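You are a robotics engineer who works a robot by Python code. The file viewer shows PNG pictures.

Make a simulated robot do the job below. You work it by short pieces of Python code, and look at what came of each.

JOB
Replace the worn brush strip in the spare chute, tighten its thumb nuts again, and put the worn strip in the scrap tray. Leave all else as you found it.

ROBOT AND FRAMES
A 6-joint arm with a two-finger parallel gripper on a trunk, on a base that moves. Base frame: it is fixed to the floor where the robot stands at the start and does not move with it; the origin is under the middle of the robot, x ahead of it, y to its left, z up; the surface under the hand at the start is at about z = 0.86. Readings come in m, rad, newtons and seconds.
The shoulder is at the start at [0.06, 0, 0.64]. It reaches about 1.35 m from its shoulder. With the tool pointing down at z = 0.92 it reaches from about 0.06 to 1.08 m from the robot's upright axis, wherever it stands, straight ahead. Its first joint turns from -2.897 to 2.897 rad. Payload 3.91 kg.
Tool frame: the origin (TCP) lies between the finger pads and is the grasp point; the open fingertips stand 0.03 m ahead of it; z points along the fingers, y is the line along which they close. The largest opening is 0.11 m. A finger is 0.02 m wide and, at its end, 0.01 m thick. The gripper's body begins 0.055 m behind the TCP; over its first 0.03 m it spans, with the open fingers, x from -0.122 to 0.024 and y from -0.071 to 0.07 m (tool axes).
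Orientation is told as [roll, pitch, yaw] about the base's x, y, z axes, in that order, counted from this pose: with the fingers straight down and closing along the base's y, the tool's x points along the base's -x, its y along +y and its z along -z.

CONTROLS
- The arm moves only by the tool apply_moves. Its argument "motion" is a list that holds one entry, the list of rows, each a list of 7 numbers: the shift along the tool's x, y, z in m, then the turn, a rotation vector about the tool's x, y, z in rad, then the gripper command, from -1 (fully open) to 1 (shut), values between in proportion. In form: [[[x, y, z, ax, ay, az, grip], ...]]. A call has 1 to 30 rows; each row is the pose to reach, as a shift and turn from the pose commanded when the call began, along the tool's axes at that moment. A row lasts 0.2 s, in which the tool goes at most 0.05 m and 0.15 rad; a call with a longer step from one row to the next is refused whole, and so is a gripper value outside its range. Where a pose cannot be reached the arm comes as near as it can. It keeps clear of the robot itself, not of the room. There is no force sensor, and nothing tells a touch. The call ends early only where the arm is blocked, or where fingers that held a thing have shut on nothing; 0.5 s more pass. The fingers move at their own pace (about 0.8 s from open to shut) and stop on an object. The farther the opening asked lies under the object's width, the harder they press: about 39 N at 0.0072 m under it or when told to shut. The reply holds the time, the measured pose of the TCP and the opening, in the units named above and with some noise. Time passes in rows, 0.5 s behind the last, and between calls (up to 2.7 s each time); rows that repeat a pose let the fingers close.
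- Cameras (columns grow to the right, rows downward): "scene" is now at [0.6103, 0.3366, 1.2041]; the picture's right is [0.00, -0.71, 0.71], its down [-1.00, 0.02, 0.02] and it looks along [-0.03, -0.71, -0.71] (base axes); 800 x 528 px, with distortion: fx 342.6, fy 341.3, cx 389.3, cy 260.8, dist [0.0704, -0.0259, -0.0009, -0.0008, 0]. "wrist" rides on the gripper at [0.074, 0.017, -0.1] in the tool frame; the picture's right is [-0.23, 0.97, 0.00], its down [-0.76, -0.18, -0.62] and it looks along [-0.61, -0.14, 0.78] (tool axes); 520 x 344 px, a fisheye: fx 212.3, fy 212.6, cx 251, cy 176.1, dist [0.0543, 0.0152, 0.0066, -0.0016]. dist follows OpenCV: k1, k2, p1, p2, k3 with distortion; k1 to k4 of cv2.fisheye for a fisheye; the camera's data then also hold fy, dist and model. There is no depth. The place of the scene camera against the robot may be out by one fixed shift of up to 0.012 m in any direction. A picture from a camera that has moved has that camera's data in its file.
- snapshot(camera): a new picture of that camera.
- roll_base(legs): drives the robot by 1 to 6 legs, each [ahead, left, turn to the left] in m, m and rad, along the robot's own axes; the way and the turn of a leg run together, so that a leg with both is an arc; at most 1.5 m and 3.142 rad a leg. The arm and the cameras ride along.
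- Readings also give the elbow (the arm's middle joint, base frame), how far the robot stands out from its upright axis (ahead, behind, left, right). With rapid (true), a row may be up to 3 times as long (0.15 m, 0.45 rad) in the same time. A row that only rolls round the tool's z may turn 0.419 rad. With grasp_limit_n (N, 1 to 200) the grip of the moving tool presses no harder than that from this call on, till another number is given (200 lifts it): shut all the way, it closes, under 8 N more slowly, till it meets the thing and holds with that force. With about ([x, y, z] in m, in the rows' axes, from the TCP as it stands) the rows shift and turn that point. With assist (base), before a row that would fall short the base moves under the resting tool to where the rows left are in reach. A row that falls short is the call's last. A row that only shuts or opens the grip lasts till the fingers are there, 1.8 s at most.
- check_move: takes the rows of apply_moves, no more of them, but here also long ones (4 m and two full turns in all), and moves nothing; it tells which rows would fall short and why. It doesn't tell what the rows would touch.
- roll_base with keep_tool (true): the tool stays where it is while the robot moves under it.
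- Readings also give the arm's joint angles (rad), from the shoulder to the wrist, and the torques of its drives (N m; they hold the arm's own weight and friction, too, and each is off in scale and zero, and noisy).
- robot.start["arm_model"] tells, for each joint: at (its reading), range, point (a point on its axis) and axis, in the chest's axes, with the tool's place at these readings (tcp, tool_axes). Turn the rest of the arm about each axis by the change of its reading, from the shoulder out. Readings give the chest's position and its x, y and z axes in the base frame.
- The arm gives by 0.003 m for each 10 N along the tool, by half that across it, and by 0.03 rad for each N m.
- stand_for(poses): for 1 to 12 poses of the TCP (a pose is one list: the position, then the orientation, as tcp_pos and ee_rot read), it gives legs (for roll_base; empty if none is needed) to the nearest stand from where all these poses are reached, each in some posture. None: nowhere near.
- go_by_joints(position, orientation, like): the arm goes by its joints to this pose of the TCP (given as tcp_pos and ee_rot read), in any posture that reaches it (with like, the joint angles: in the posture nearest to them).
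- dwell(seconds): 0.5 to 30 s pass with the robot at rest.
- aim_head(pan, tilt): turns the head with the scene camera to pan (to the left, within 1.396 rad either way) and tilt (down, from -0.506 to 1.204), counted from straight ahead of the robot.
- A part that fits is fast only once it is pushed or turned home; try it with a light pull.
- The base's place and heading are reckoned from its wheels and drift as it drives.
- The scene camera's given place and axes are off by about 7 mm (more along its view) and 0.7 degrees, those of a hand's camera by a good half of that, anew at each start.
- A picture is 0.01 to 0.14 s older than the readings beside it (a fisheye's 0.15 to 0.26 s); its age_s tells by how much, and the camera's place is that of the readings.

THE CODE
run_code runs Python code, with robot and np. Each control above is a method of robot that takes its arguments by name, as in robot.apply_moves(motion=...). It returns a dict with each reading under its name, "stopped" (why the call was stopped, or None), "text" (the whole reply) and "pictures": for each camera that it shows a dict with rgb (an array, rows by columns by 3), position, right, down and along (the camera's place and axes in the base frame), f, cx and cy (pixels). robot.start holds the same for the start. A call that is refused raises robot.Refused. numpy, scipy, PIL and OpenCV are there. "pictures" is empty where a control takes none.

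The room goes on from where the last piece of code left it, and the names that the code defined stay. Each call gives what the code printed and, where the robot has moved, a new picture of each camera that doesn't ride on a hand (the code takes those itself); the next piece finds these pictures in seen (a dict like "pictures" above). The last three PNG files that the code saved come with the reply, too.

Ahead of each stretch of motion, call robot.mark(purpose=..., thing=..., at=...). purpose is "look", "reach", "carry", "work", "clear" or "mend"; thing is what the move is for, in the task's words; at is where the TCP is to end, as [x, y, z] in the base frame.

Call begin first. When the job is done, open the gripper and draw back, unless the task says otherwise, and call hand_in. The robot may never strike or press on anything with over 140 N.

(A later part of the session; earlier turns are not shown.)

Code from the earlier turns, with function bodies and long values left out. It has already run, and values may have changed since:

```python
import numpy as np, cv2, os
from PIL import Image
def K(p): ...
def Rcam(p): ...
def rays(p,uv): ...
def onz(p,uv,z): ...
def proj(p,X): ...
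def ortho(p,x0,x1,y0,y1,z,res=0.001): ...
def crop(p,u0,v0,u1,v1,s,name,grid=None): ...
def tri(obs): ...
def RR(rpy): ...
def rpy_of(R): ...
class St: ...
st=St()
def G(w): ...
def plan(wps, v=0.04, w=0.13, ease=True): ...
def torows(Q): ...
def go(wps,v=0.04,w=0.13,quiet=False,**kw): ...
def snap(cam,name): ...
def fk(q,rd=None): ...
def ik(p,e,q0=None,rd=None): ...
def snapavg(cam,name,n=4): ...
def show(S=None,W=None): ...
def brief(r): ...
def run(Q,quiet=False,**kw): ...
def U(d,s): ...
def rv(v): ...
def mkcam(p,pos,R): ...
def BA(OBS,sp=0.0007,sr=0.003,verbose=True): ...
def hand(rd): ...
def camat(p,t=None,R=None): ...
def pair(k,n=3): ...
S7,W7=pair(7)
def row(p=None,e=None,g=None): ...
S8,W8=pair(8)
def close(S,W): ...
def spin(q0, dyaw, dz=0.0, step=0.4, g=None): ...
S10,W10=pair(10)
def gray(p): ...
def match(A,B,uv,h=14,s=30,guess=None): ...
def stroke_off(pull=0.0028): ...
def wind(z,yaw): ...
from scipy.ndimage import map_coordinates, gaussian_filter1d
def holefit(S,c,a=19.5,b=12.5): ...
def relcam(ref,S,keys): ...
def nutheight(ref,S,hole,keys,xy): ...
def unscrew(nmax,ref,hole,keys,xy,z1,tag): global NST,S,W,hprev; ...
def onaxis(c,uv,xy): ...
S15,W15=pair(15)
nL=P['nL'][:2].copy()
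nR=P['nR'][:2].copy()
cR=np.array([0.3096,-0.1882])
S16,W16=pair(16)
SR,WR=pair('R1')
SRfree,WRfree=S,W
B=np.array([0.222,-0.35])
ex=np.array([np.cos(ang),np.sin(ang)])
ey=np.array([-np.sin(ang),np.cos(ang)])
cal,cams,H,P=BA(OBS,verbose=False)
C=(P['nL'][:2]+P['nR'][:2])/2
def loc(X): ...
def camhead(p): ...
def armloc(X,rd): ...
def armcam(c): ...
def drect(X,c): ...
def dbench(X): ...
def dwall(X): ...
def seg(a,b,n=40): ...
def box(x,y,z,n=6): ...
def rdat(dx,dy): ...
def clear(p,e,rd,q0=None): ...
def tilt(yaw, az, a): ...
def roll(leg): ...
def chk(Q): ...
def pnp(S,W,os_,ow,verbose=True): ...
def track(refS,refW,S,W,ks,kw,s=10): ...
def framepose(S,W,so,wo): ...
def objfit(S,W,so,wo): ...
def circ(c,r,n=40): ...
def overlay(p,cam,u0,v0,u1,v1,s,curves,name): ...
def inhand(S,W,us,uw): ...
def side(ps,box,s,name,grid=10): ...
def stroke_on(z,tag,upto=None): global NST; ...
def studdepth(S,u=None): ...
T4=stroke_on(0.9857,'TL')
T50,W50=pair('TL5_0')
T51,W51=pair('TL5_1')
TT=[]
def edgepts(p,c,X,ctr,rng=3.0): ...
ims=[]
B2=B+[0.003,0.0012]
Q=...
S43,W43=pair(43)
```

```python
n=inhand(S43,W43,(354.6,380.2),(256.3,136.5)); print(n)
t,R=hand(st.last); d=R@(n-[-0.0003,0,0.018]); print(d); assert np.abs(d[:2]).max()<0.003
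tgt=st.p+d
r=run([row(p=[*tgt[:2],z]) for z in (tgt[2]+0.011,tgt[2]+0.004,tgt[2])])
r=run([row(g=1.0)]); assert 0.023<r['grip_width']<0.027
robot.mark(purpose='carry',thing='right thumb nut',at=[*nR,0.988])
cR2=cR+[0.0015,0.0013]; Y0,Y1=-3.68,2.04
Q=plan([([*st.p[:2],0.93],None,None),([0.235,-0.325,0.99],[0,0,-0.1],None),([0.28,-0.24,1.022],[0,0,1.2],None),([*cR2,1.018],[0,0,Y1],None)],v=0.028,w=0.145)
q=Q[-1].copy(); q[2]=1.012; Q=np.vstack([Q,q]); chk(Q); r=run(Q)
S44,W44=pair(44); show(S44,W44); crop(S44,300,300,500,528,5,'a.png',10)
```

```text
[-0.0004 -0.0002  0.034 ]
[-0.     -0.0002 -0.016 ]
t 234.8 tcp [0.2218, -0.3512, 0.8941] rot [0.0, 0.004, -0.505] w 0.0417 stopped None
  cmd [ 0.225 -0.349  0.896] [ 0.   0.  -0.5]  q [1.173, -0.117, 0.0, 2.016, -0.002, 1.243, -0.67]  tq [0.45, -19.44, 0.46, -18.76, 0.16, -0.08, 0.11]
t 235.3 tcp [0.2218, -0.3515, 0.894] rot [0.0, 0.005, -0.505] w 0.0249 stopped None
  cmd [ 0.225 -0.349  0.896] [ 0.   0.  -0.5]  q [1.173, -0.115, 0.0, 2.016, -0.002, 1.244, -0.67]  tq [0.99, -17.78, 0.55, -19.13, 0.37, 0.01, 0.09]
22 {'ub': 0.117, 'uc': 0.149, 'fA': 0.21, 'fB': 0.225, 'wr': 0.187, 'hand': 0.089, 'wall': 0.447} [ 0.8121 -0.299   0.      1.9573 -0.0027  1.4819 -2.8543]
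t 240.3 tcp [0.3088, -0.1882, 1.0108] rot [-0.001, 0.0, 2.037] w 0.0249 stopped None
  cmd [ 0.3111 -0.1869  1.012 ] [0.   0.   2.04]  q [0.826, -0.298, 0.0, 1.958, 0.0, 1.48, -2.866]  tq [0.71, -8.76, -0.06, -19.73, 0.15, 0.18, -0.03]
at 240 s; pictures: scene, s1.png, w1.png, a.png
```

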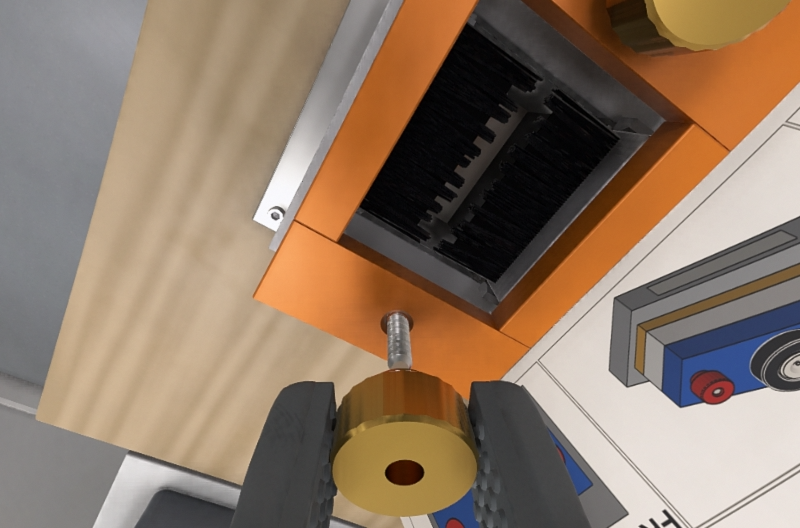

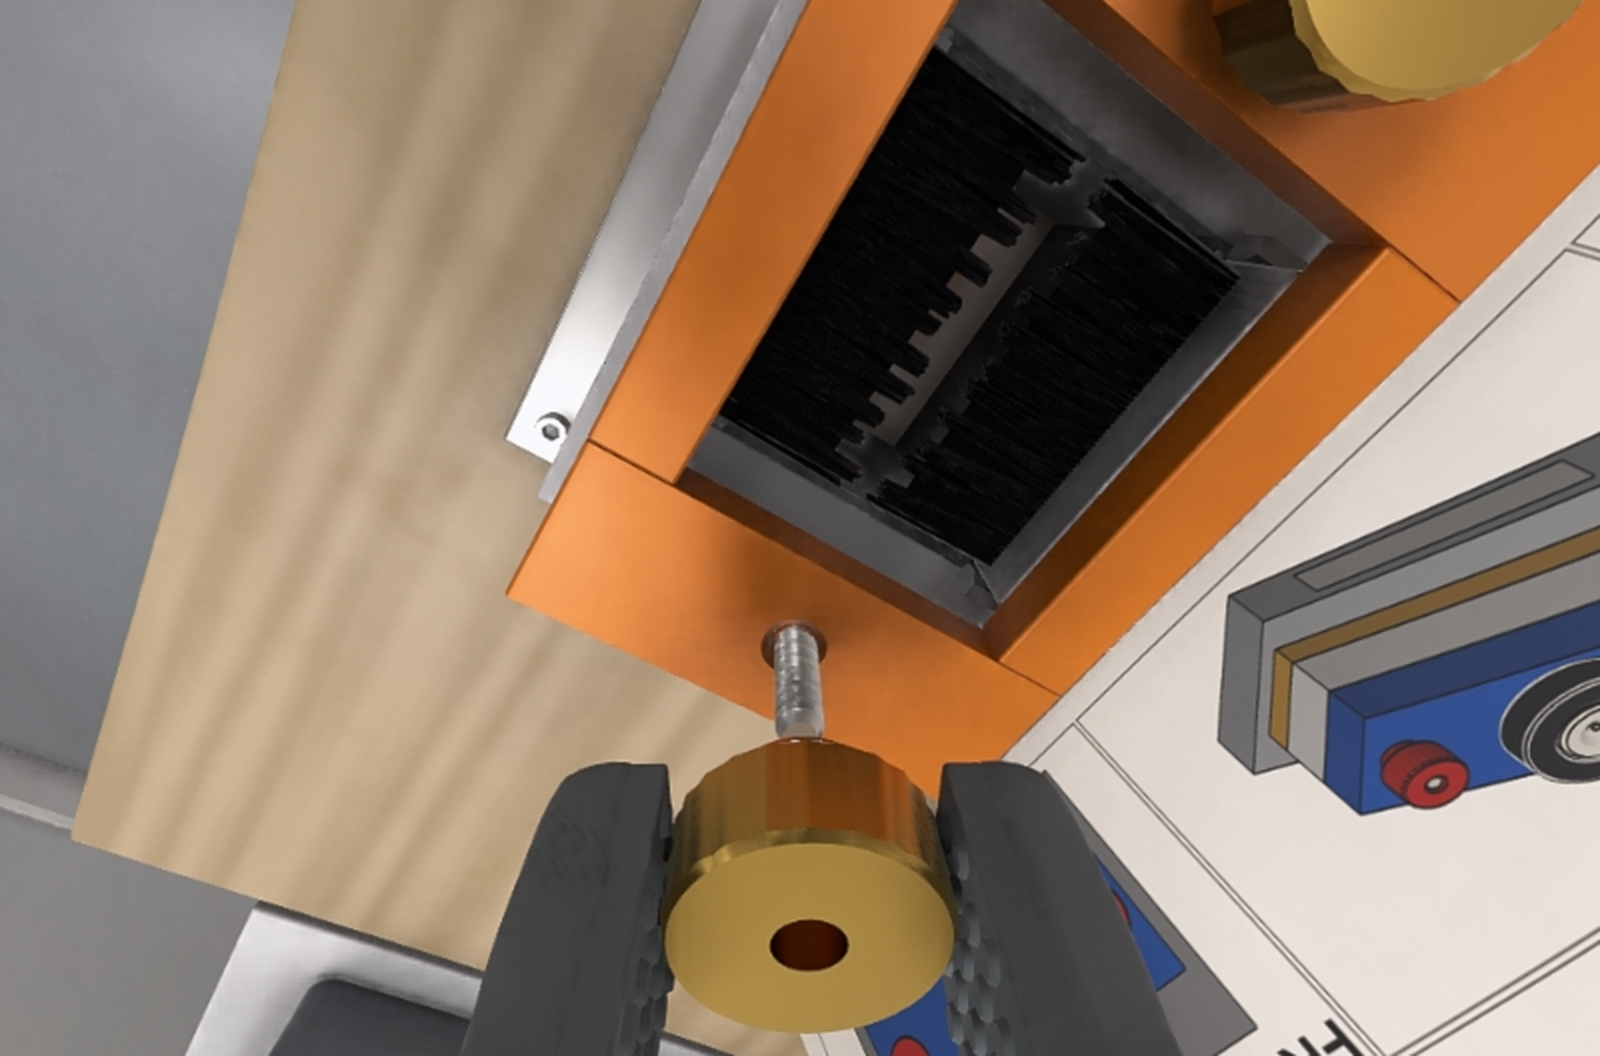

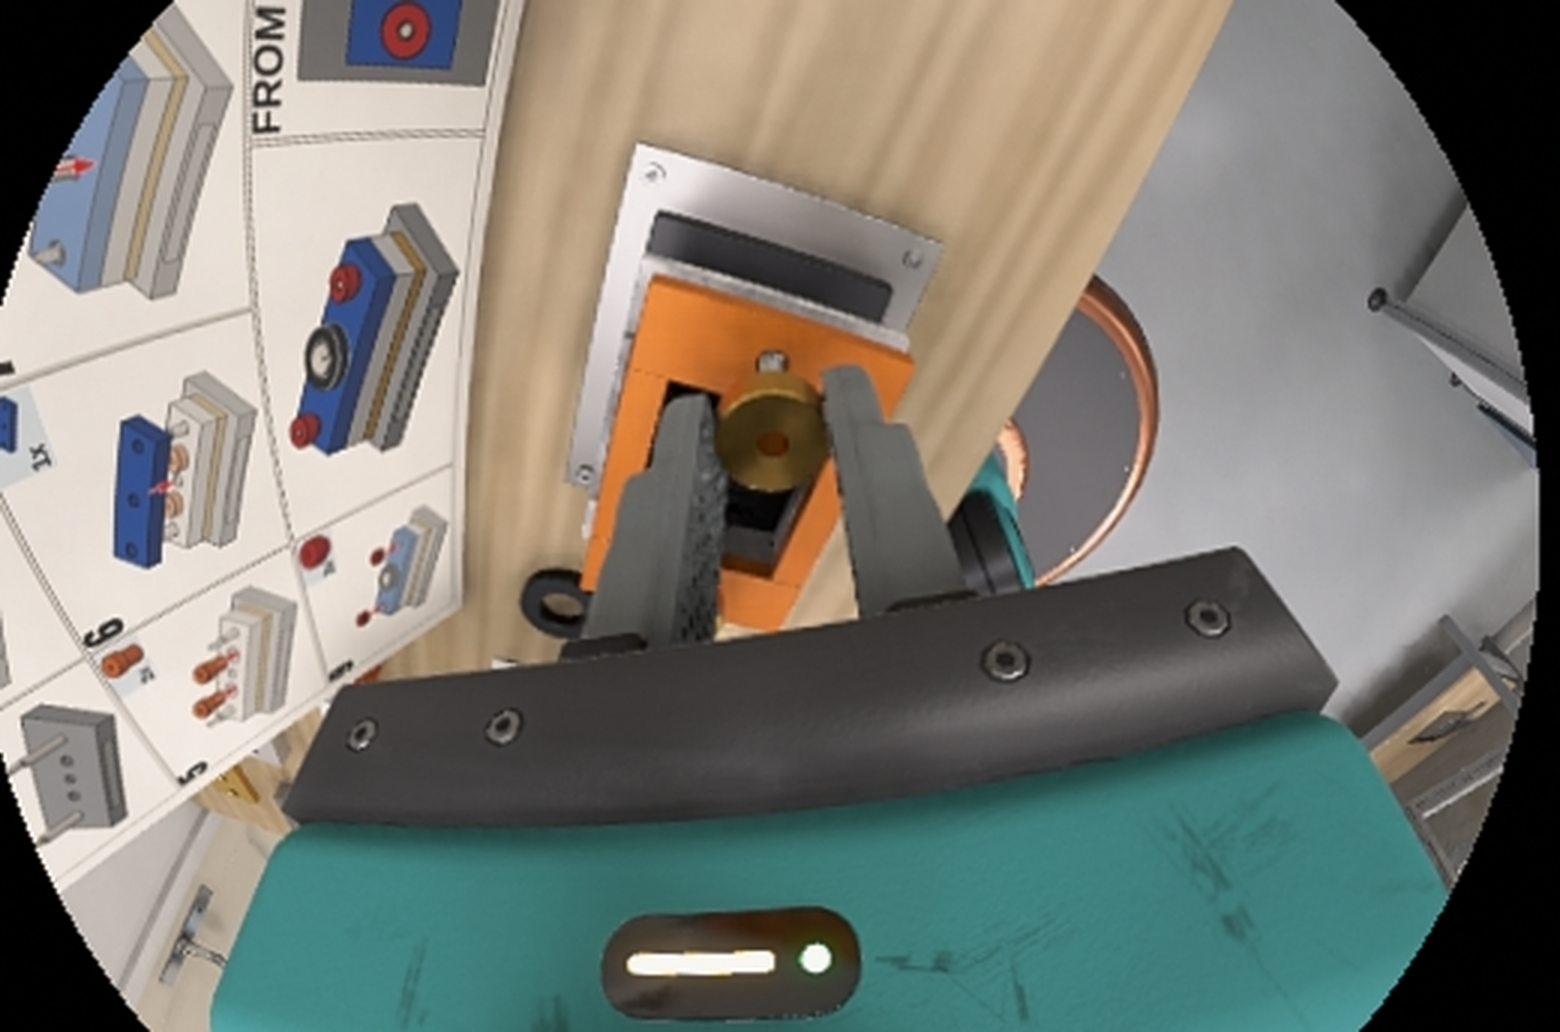

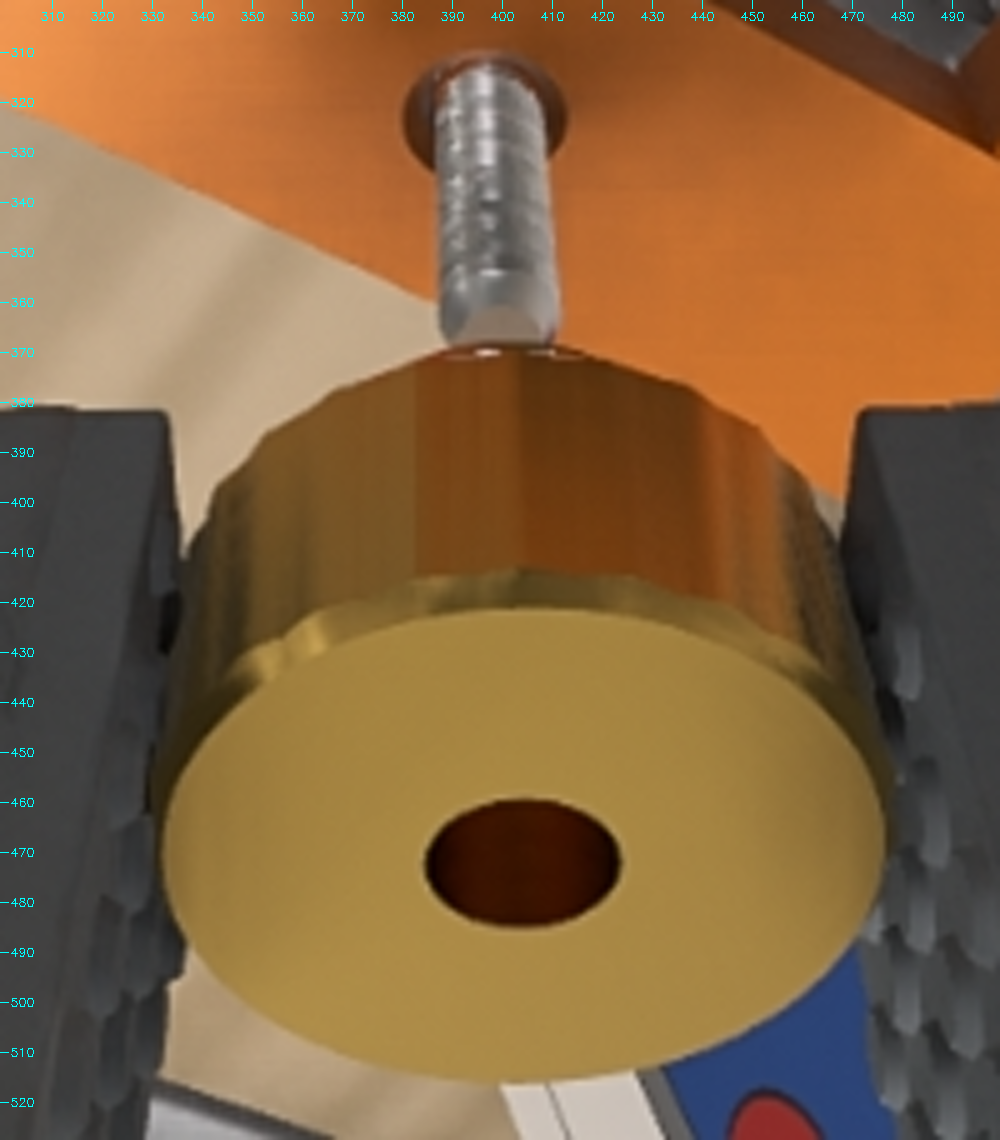

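```python
t,R=pnp(S44,W44,U(dict(bNR=(506,439),sNR=(550,430),tR=(800.5,734.5)),2),U(dict(bFR=(637,142),bNR=(945,243),sFR=(652,174),sNR=(913,259),sFL=(583,473),pFR=(646,254)),3))
n=inhand(S44,W44,(404.2,472.2),(257.3,147.5)); off=t+R@(n+[0,0,0.016])-P['tR']; print(n,'nut bottom - stud',off)
assert np.abs(off[:2]).max()<0.001
xy=st.p[:2]-0.7*off[:2]; zs=0.9868+(n[2]-0.0174)
r=run([row(p=[*xy,z]) for z in (1.008,1.004,1.001,0.998,0.994,zs+0.0025,zs)])
R0p,_=pair('TR0')
robot.mark(purpose='work',thing='right thumb nut',at=[*nR,0.984])
assert r['tcp_pos'][2]<zs+0.003
r=run(spin(row(),Y0-Y1,-0.0009)); U1,_=pair('TR1'); NST=1; print(studdepth(U1))
U2=stroke_on(0.9878,'TR'); print(studdepth(U2))
assert 4<studdepth(U2)-studdepth(U1)<7.5
U3=stroke_on(0.9868,'TR'); print(studdepth(U3))
side([R0p,U1,U2,U3],(360,450,430,515),6,'a.png')
```

```text
pnp d [ 0.0005 -0.0002  0.001  -0.0045 -0.0048 -0.0003] rms 0.63 t [ 0.3093 -0.1884  1.0118] rpy [-0.0033  0.0062  2.0366] t-cmd [-0.0018 -0.0015 -0.0002]
[-0.0004 -0.      0.0188] nut bottom - stud [-0.0007  0.0008  0.01  ]
t 241.9 tcp [0.3094, -0.1872, 0.9895] rot [0.001, 0.0, 2.037] w 0.0245 stopped None
  cmd [ 0.3116 -0.1875  0.9882] [0.   0.   2.04]  q [0.826, -0.297, 0.0, 1.997, -0.002, 1.44, -2.864]  tq [-0.66, -5.13, 0.04, -16.8, 0.39, 0.37, 0.2]
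t 245.6 tcp [0.3095, -0.1883, 0.9888] rot [0.0, 0.002, 2.606] w 0.0245 stopped None
  cmd [ 0.3116 -0.1875  0.9873] [ 0.    0.   -3.68]  q [0.824, -0.298, 0.0, 2.0, 0.0, 1.436, 2.85]  tq [0.03, -4.96, 0.03, -16.0, 0.16, 0.26, -0.03]
-3.29
t 254.0 tcp [0.3088, -0.1884, 0.986] rot [0.002, -0.001, 2.598] w 0.0243 stopped None
  cmd [ 0.3116 -0.1875  0.9866] [ 0.    0.   -3.68]  q [0.824, -0.295, 0.0, 2.002, 0.0, 1.435, 2.857]  tq [0.96, -7.85, 0.5, -20.07, 0.06, -0.05, 0.07]
2.01
t 262.4 tcp [0.3088, -0.1884, 0.9855] rot [-0.004, 0.002, 2.601] w 0.0243 stopped None
  cmd [ 0.3116 -0.1875  0.9856] [ 0.    0.   -3.68]  q [0.827, -0.297, 0.0, 2.004, 0.005, 1.433, 2.852]  tq [0.2, -6.44, -0.26, -18.91, 0.19, 0.2, 0.14]
7.23
at 262 s; pictures: scene, a.png
```

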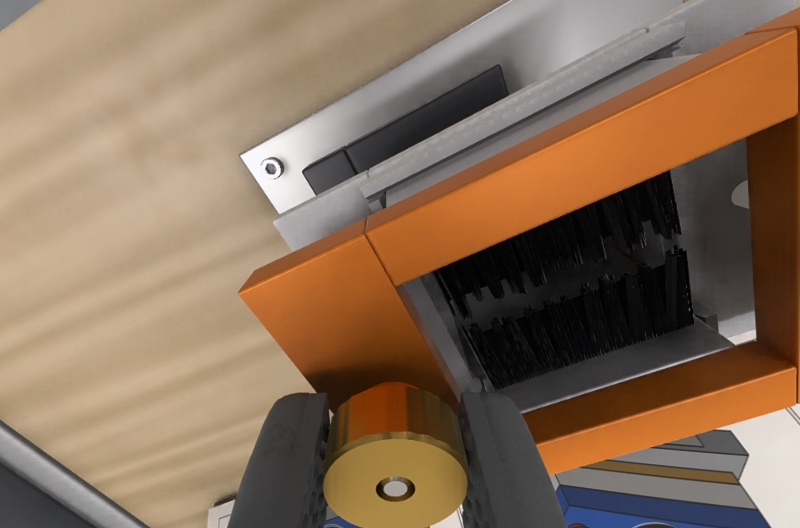

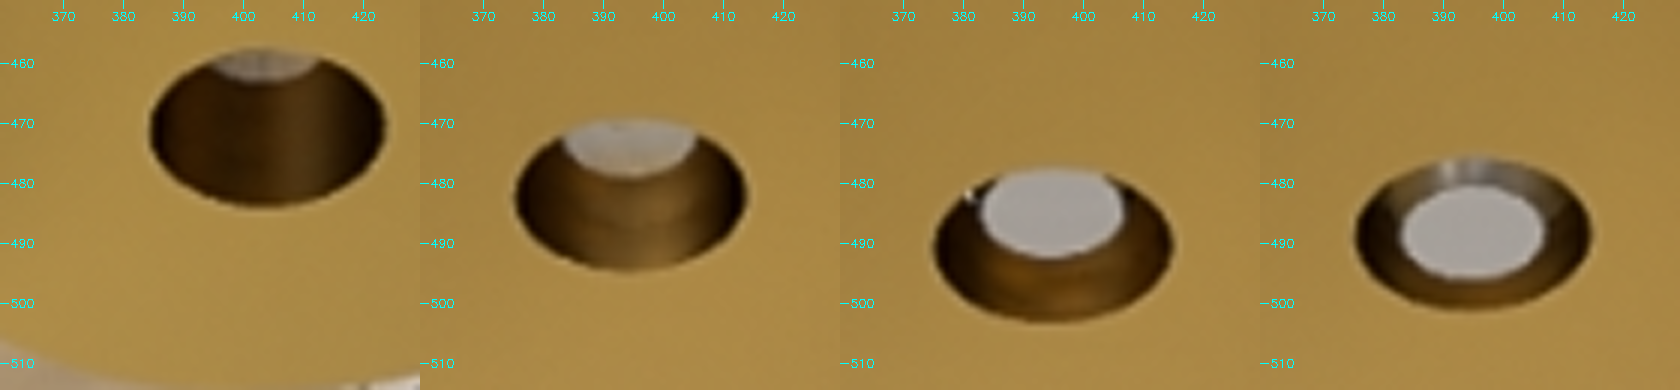

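```python
U4=stroke_on(0.9858,'TR'); print(studdepth(U4))
YA=-0.4; wind(0.9848,YA)
q=row(g=1.0); r=run(np.vstack([q,spin(q,-1.55,-0.0004,0.3)])); UU=[pair('TR5_1',2)]
for i in range(4):
    if r['joint torques'][6]>0.45: break
    r=run(spin(row(),-0.22,0.0),quiet=True); UU.append(pair('TR5_%d'%(i+2),2))
    print(round(YA-st.e[2],2),'yaw lag',round(r['ee_rot'][2]-st.e[2],3),'tq',r['joint torques'],'w',r['grip_width'])
show(*UU[-1])
```

```text
t 270.9 tcp [0.3086, -0.1878, 0.9836] rot [0.002, 0.001, 2.6] w 0.0244 stopped None
  cmd [ 0.3116 -0.1875  0.9846] [ 0.    0.   -3.68]  q [0.826, -0.298, 0.0, 2.009, 0.0, 1.428, 2.855]  tq [1.0, -7.26, 0.98, -19.97, 0.15, 0.14, 0.1]
13.15
t 276.3 tcp [0.3082, -0.1882, 0.9832] rot [0.001, 0.003, -1.954] w 0.0244 stopped None
  cmd [ 0.3116 -0.1875  0.9844] [ 0.    0.   -1.95]  q [0.829, -0.297, 0.0, 2.009, 0.003, 1.429, 1.122]  tq [0.91, -7.83, -0.44, -20.33, 0.1, -0.09, 0.1]
1.77 yaw lag -0.002 tq [0.38, -7.65, 0.43, -20.06, 0.25, -0.16, 0.15] w 0.0247
1.99 yaw lag -0.001 tq [-0.19, -7.62, -0.39, -19.7, 0.39, 0.01, 0.17] w 0.0247
2.21 yaw lag -0.007 tq [0.35, -7.48, -0.19, -21.93, 0.51, 0.02, 0.16] w 0.0247
2.43 yaw lag 0.0 tq [-0.97, -6.4, 0.36, -20.51, 0.51, -0.7, 0.19] w 0.0247
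at 280 s; pictures: scene, s1.png, w1.png
```

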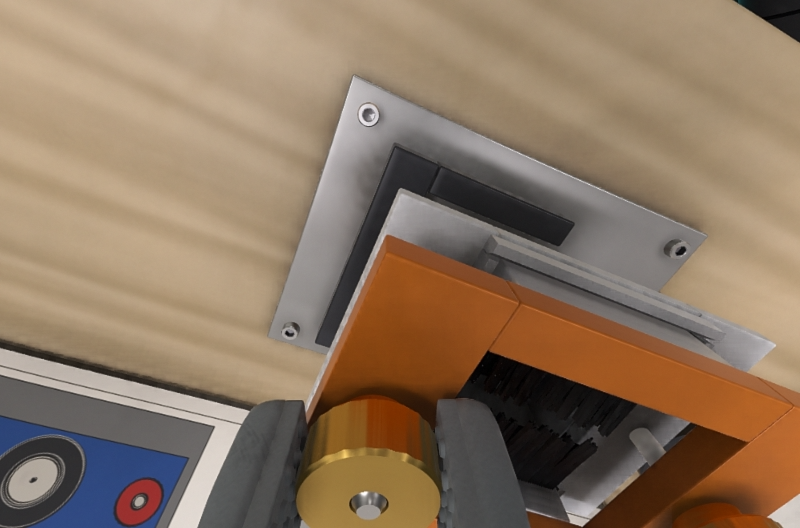

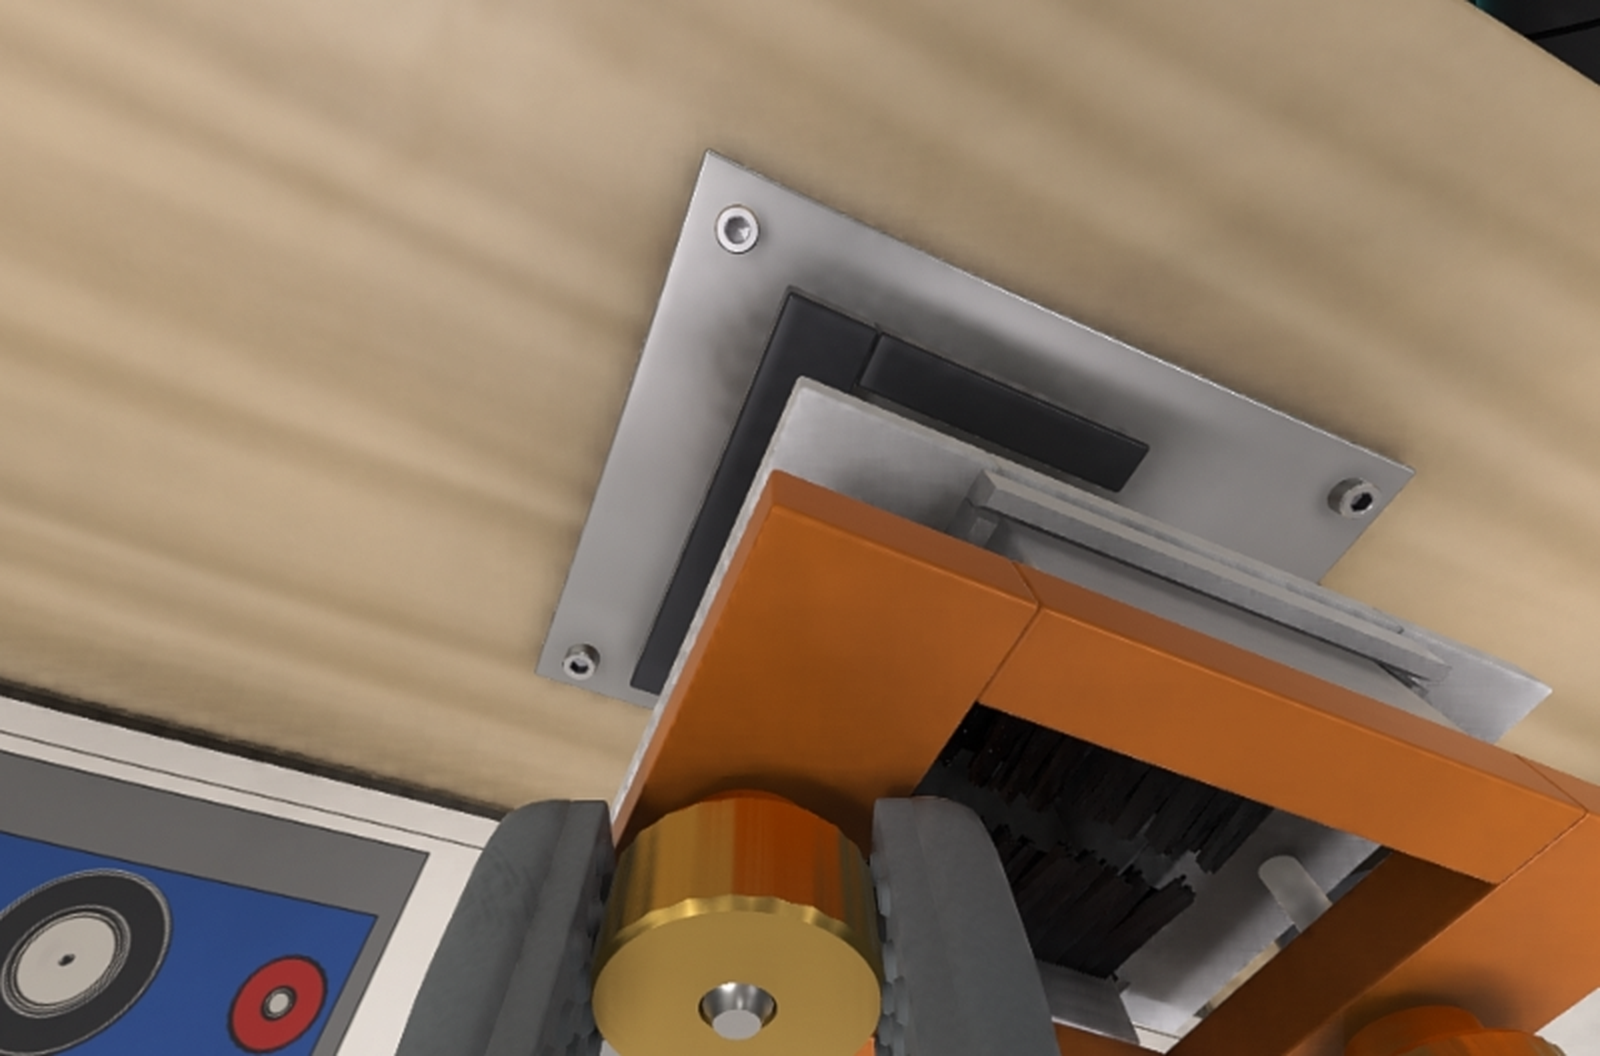

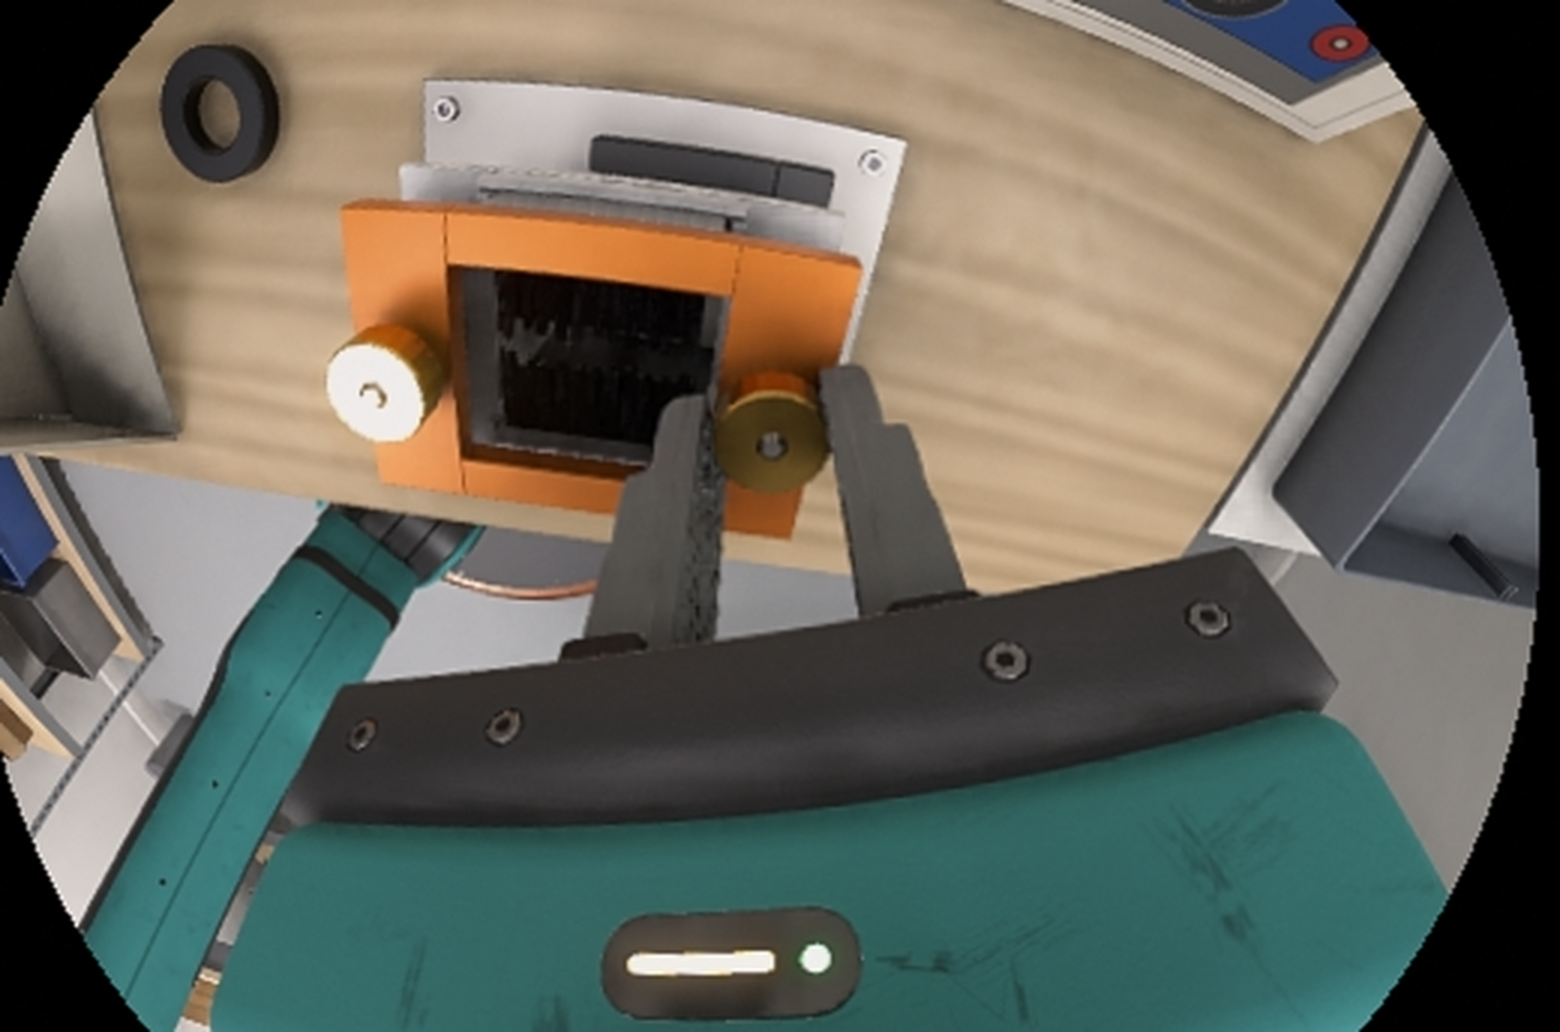

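```python
def unwrap(S,nxy=None,half=1.15):
    c=camat(S); t,R=hand(S['rd']); g=proj(c,t+R@np.array([-0.0004,0,0.0177]))[0]
    cc=proj(c,circ(t+R@np.array([-0.0004,0,0.0177]),0.00335)); a,b=np.ptp(cc,axis=0)/2
    h,_=holefit(S,g,a,b); X=onaxis(c,h,(t+R@np.array([-0.0004,0,0.0177]))[:2]); yaw=S['rd']['ee_rot'][2]
    th=yaw+np.linspace(half,-half,920); rr=np.linspace(0.0150,0.0110,90)
    TH,RRr=np.meshgrid(th,rr); pts=np.c_[X[0]+RRr.ravel()*np.cos(TH.ravel()),X[1]+RRr.ravel()*np.sin(TH.ravel()),np.full(TH.size,X[2])]
    uv=proj(c,pts).astype(np.float32); im=cv2.remap(S['rgb'],uv[:,0].reshape(TH.shape),uv[:,1].reshape(TH.shape),cv2.INTER_CUBIC)
    im[:,460]=(0,255,255); return im
Image.fromarray(np.vstack([unwrap(p[0]) for p in UU]+[unwrap(p[0]) for p in TT])).resize((1380,1215),Image.LANCZOS).save('a.png')
```

```text
at 280 s; pictures: a.png
```

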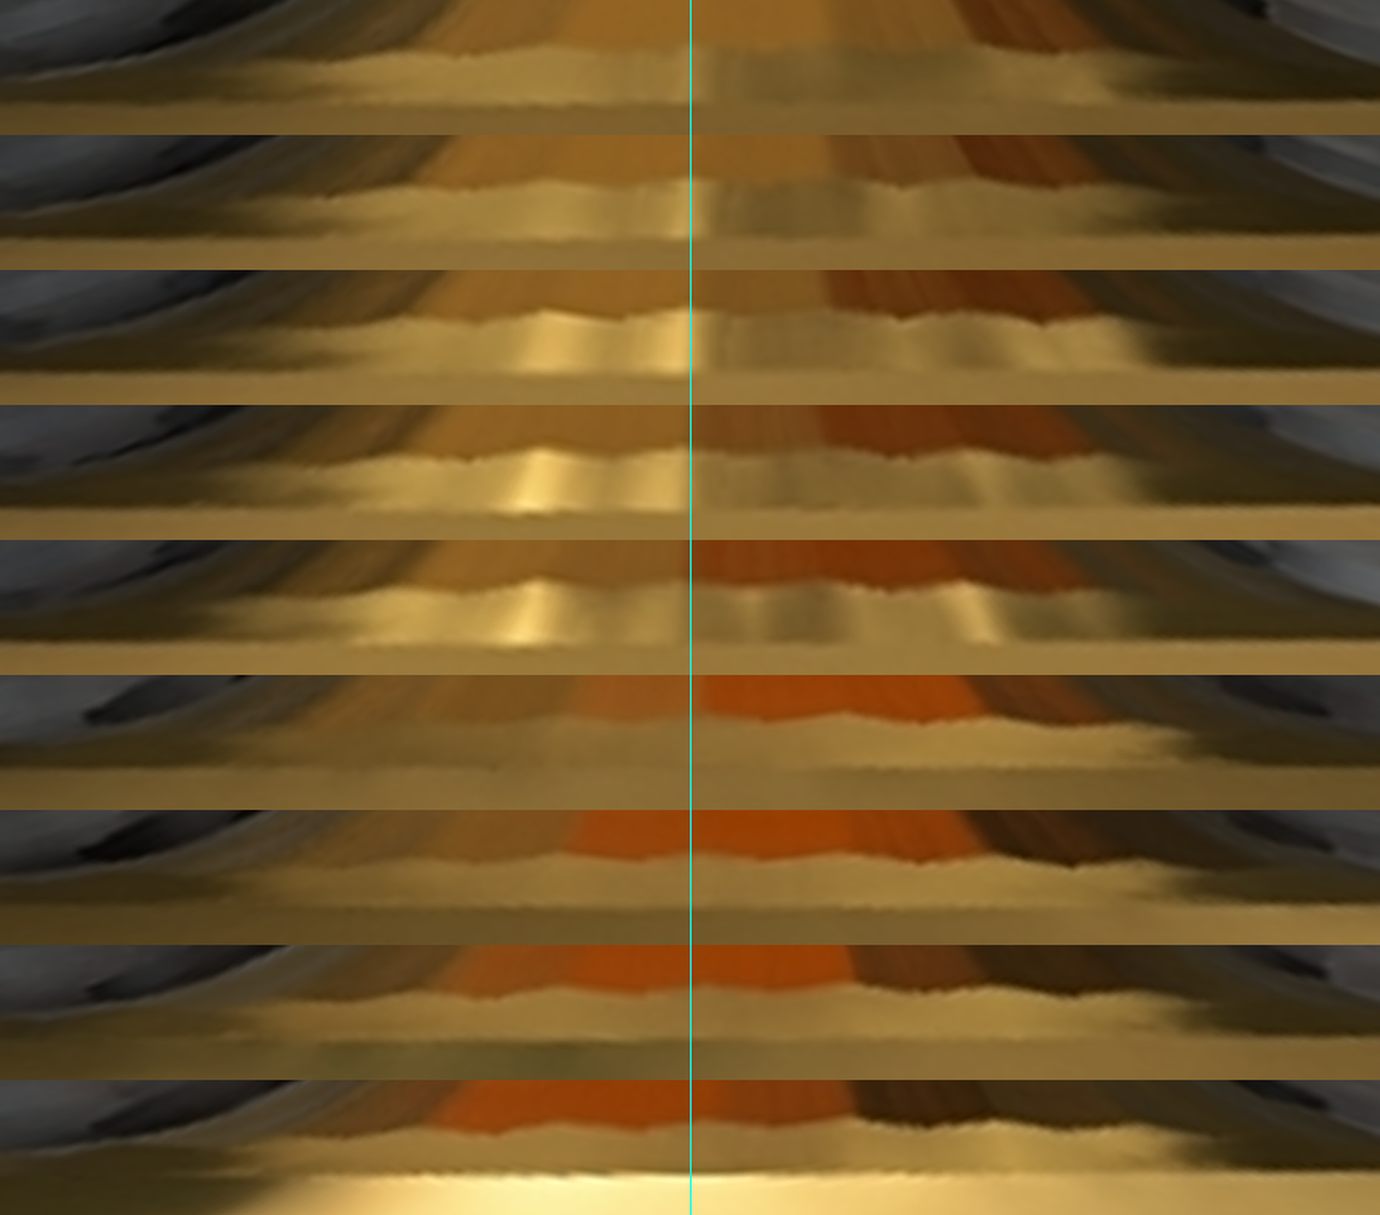

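```python
for i in range(4):
    if r['joint torques'][6]>0.45: break
    r=run(spin(row(),-0.17,0.0),quiet=True); UU.append(pair('TR5_%d'%(i+6),2))
    print(round(YA-st.e[2],2),'yaw lag',round((r['ee_rot'][2]-st.e[2]+np.pi)%(2*np.pi)-np.pi,3),'tq',r['joint torques'],'w',r['grip_width'])
im=np.vstack([unwrap(p[0]) for p in UU[3:]]); Image.fromarray(im).resize((1380,int(im.shape[0]*1.5)),Image.LANCZOS).save('a.png')
show(UU[-1][0]); side([S16,UU[-1][0]],(360,470,420,520),10,'b.png')
```

```text
2.6 yaw lag -0.007 tq [-0.5, -6.41, 0.4, -21.03, 0.6, -1.04, 0.1] w 0.0247
2.77 yaw lag 0.004 tq [1.18, -8.74, 0.05, -19.79, 0.08, -0.39, 0.23] w 0.0243
2.94 yaw lag 0.004 tq [1.56, -8.09, 0.12, -21.28, 0.1, -0.13, 0.29] w 0.0242
3.11 yaw lag 0.005 tq [1.1, -7.66, 0.18, -20.03, 0.0, -0.03, 0.43] w 0.0242
at 284 s; pictures: scene, a.png, s1.png, b.png
```

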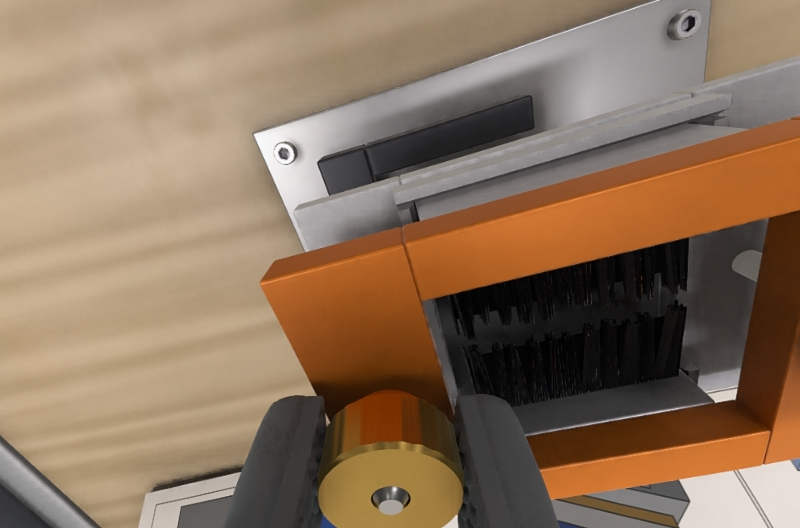

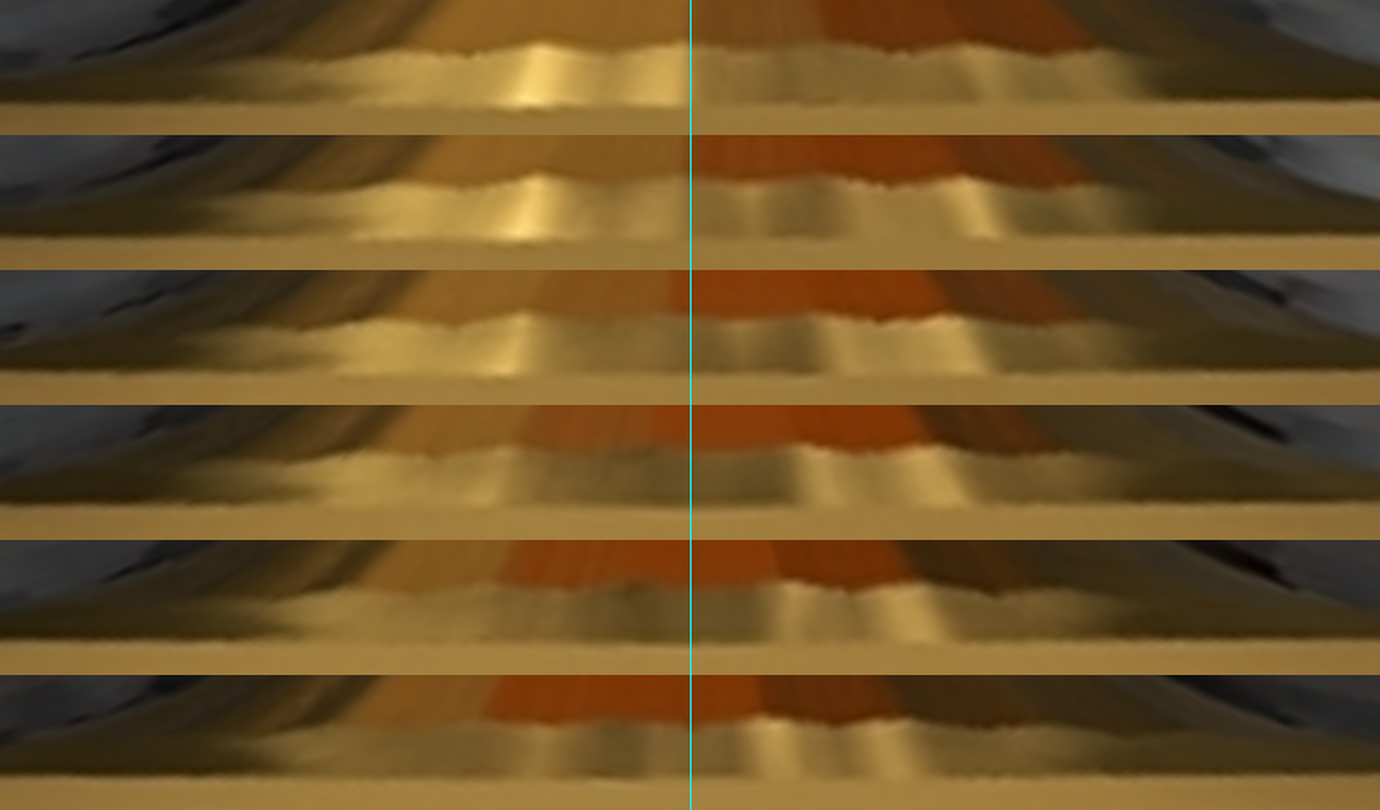

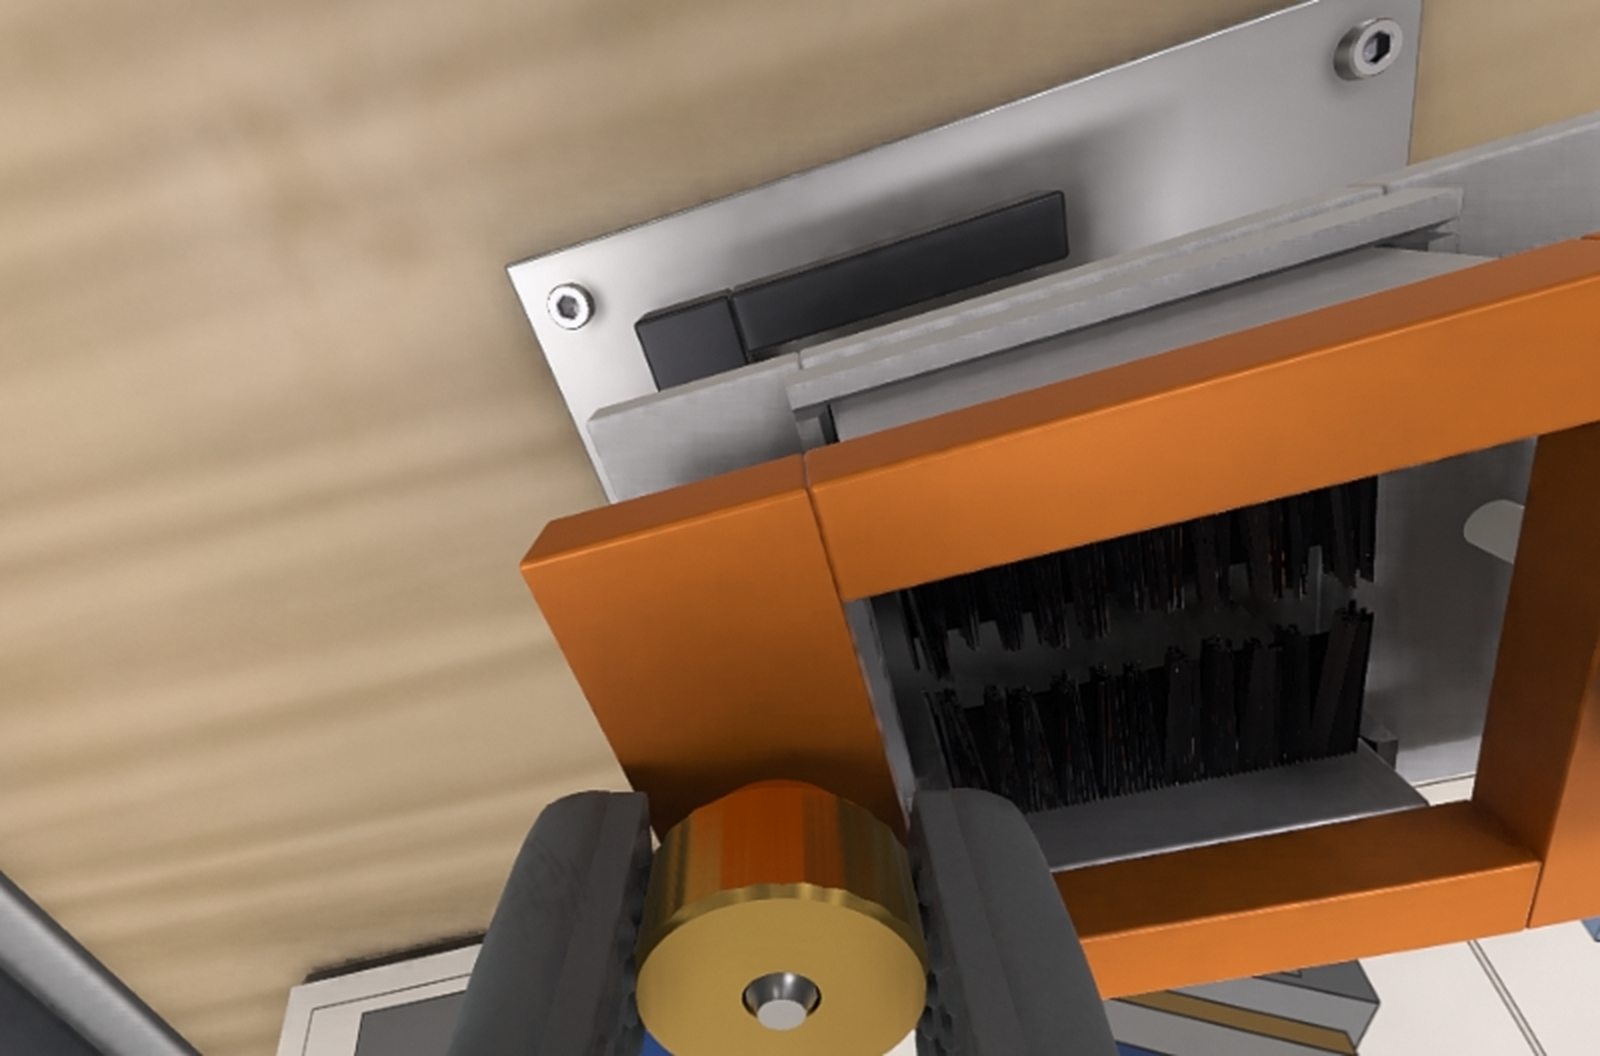

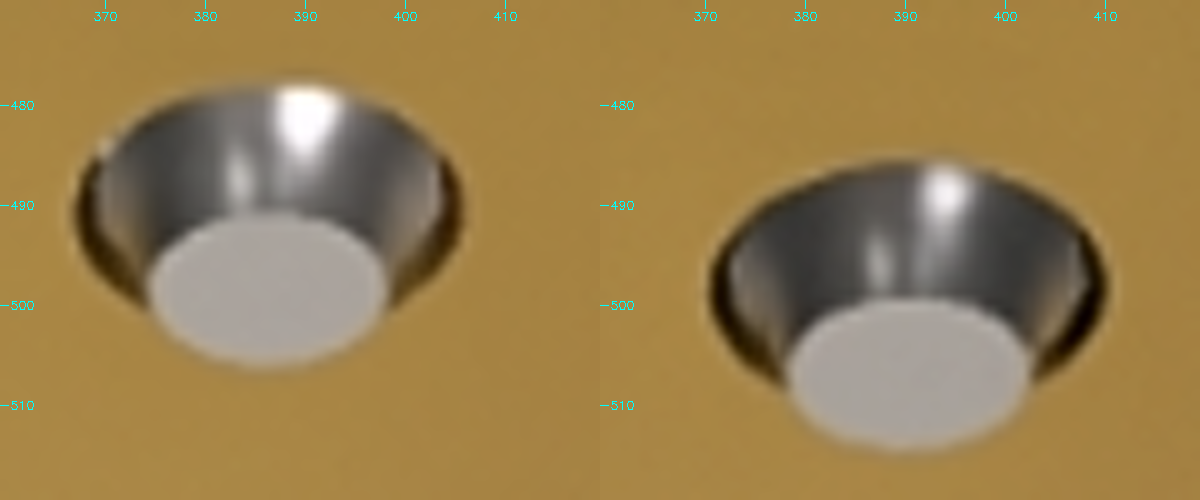

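```python
def lag(r): return round((r['ee_rot'][2]-st.e[2]+np.pi)%(2*np.pi)-np.pi,3)
r=run(spin(row(),-0.14,0.0),quiet=True); UU.append(pair('TR5_10',2)); print(round(YA-st.e[2],2),lag(r),r['joint torques'],r['grip_width'])
robot.mark(purpose='clear',thing='right thumb nut',at=[*nR,1.005])
r=run([row(g=G(0.04))]); UU.append(pair('TR5_11',2))
robot.mark(purpose='reach',thing='left thumb nut',at=[*nL,0.984])
cL3=np.array([0.3185,-0.0973]); YB=-1.7
Q=plan([([*st.p[:2],1.004],None,None),([0.314,-0.15,1.014],[0,0,-2.8],None),([*cL3,1.006],[0,0,YB],None)],v=0.02,w=0.145)
q=Q[-1].copy(); T=[]
for z in (0.997,0.989,0.9846): q[2]=z; T.append(q.copy())
r=run(np.vstack([Q,T])); S45,W45=pair(45)
im=np.vstack([unwrap(p[0]) for p in UU[-4:]]); Image.fromarray(im).resize((1380,int(im.shape[0]*1.5)),Image.LANCZOS).save('a.png'); crop(W45,190,100,330,200,8,'b.png',10)
```

```text
3.25 0.012 [1.4, -8.35, 0.06, -19.4, 0.2, 0.25, 0.22] 0.0242
t 285.2 tcp [0.3101, -0.1888, 0.9832] rot [-0.002, -0.005, 2.634] w 0.0401 stopped None
  cmd [ 0.3116 -0.1875  0.9844] [ 0.    0.   -3.65]  q [0.826, -0.295, 0.0, 2.007, 0.0, 1.435, 2.822]  tq [0.67, -7.65, 0.08, -19.92, 0.12, 0.2, 0.16]
t 290.3 tcp [0.3158, -0.0997, 0.9828] rot [0.001, 0.003, -1.706] w 0.0401 stopped None
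  cmd [ 0.3185 -0.0973  0.9846] [ 0.   0.  -1.7]  q [0.646, -0.394, 0.0, 2.077, 0.002, 1.459, 1.056]  tq [0.09, -1.85, 0.25, -20.77, 0.16, 0.11, 0.18]
at 290 s; pictures: scene, a.png, b.png
```

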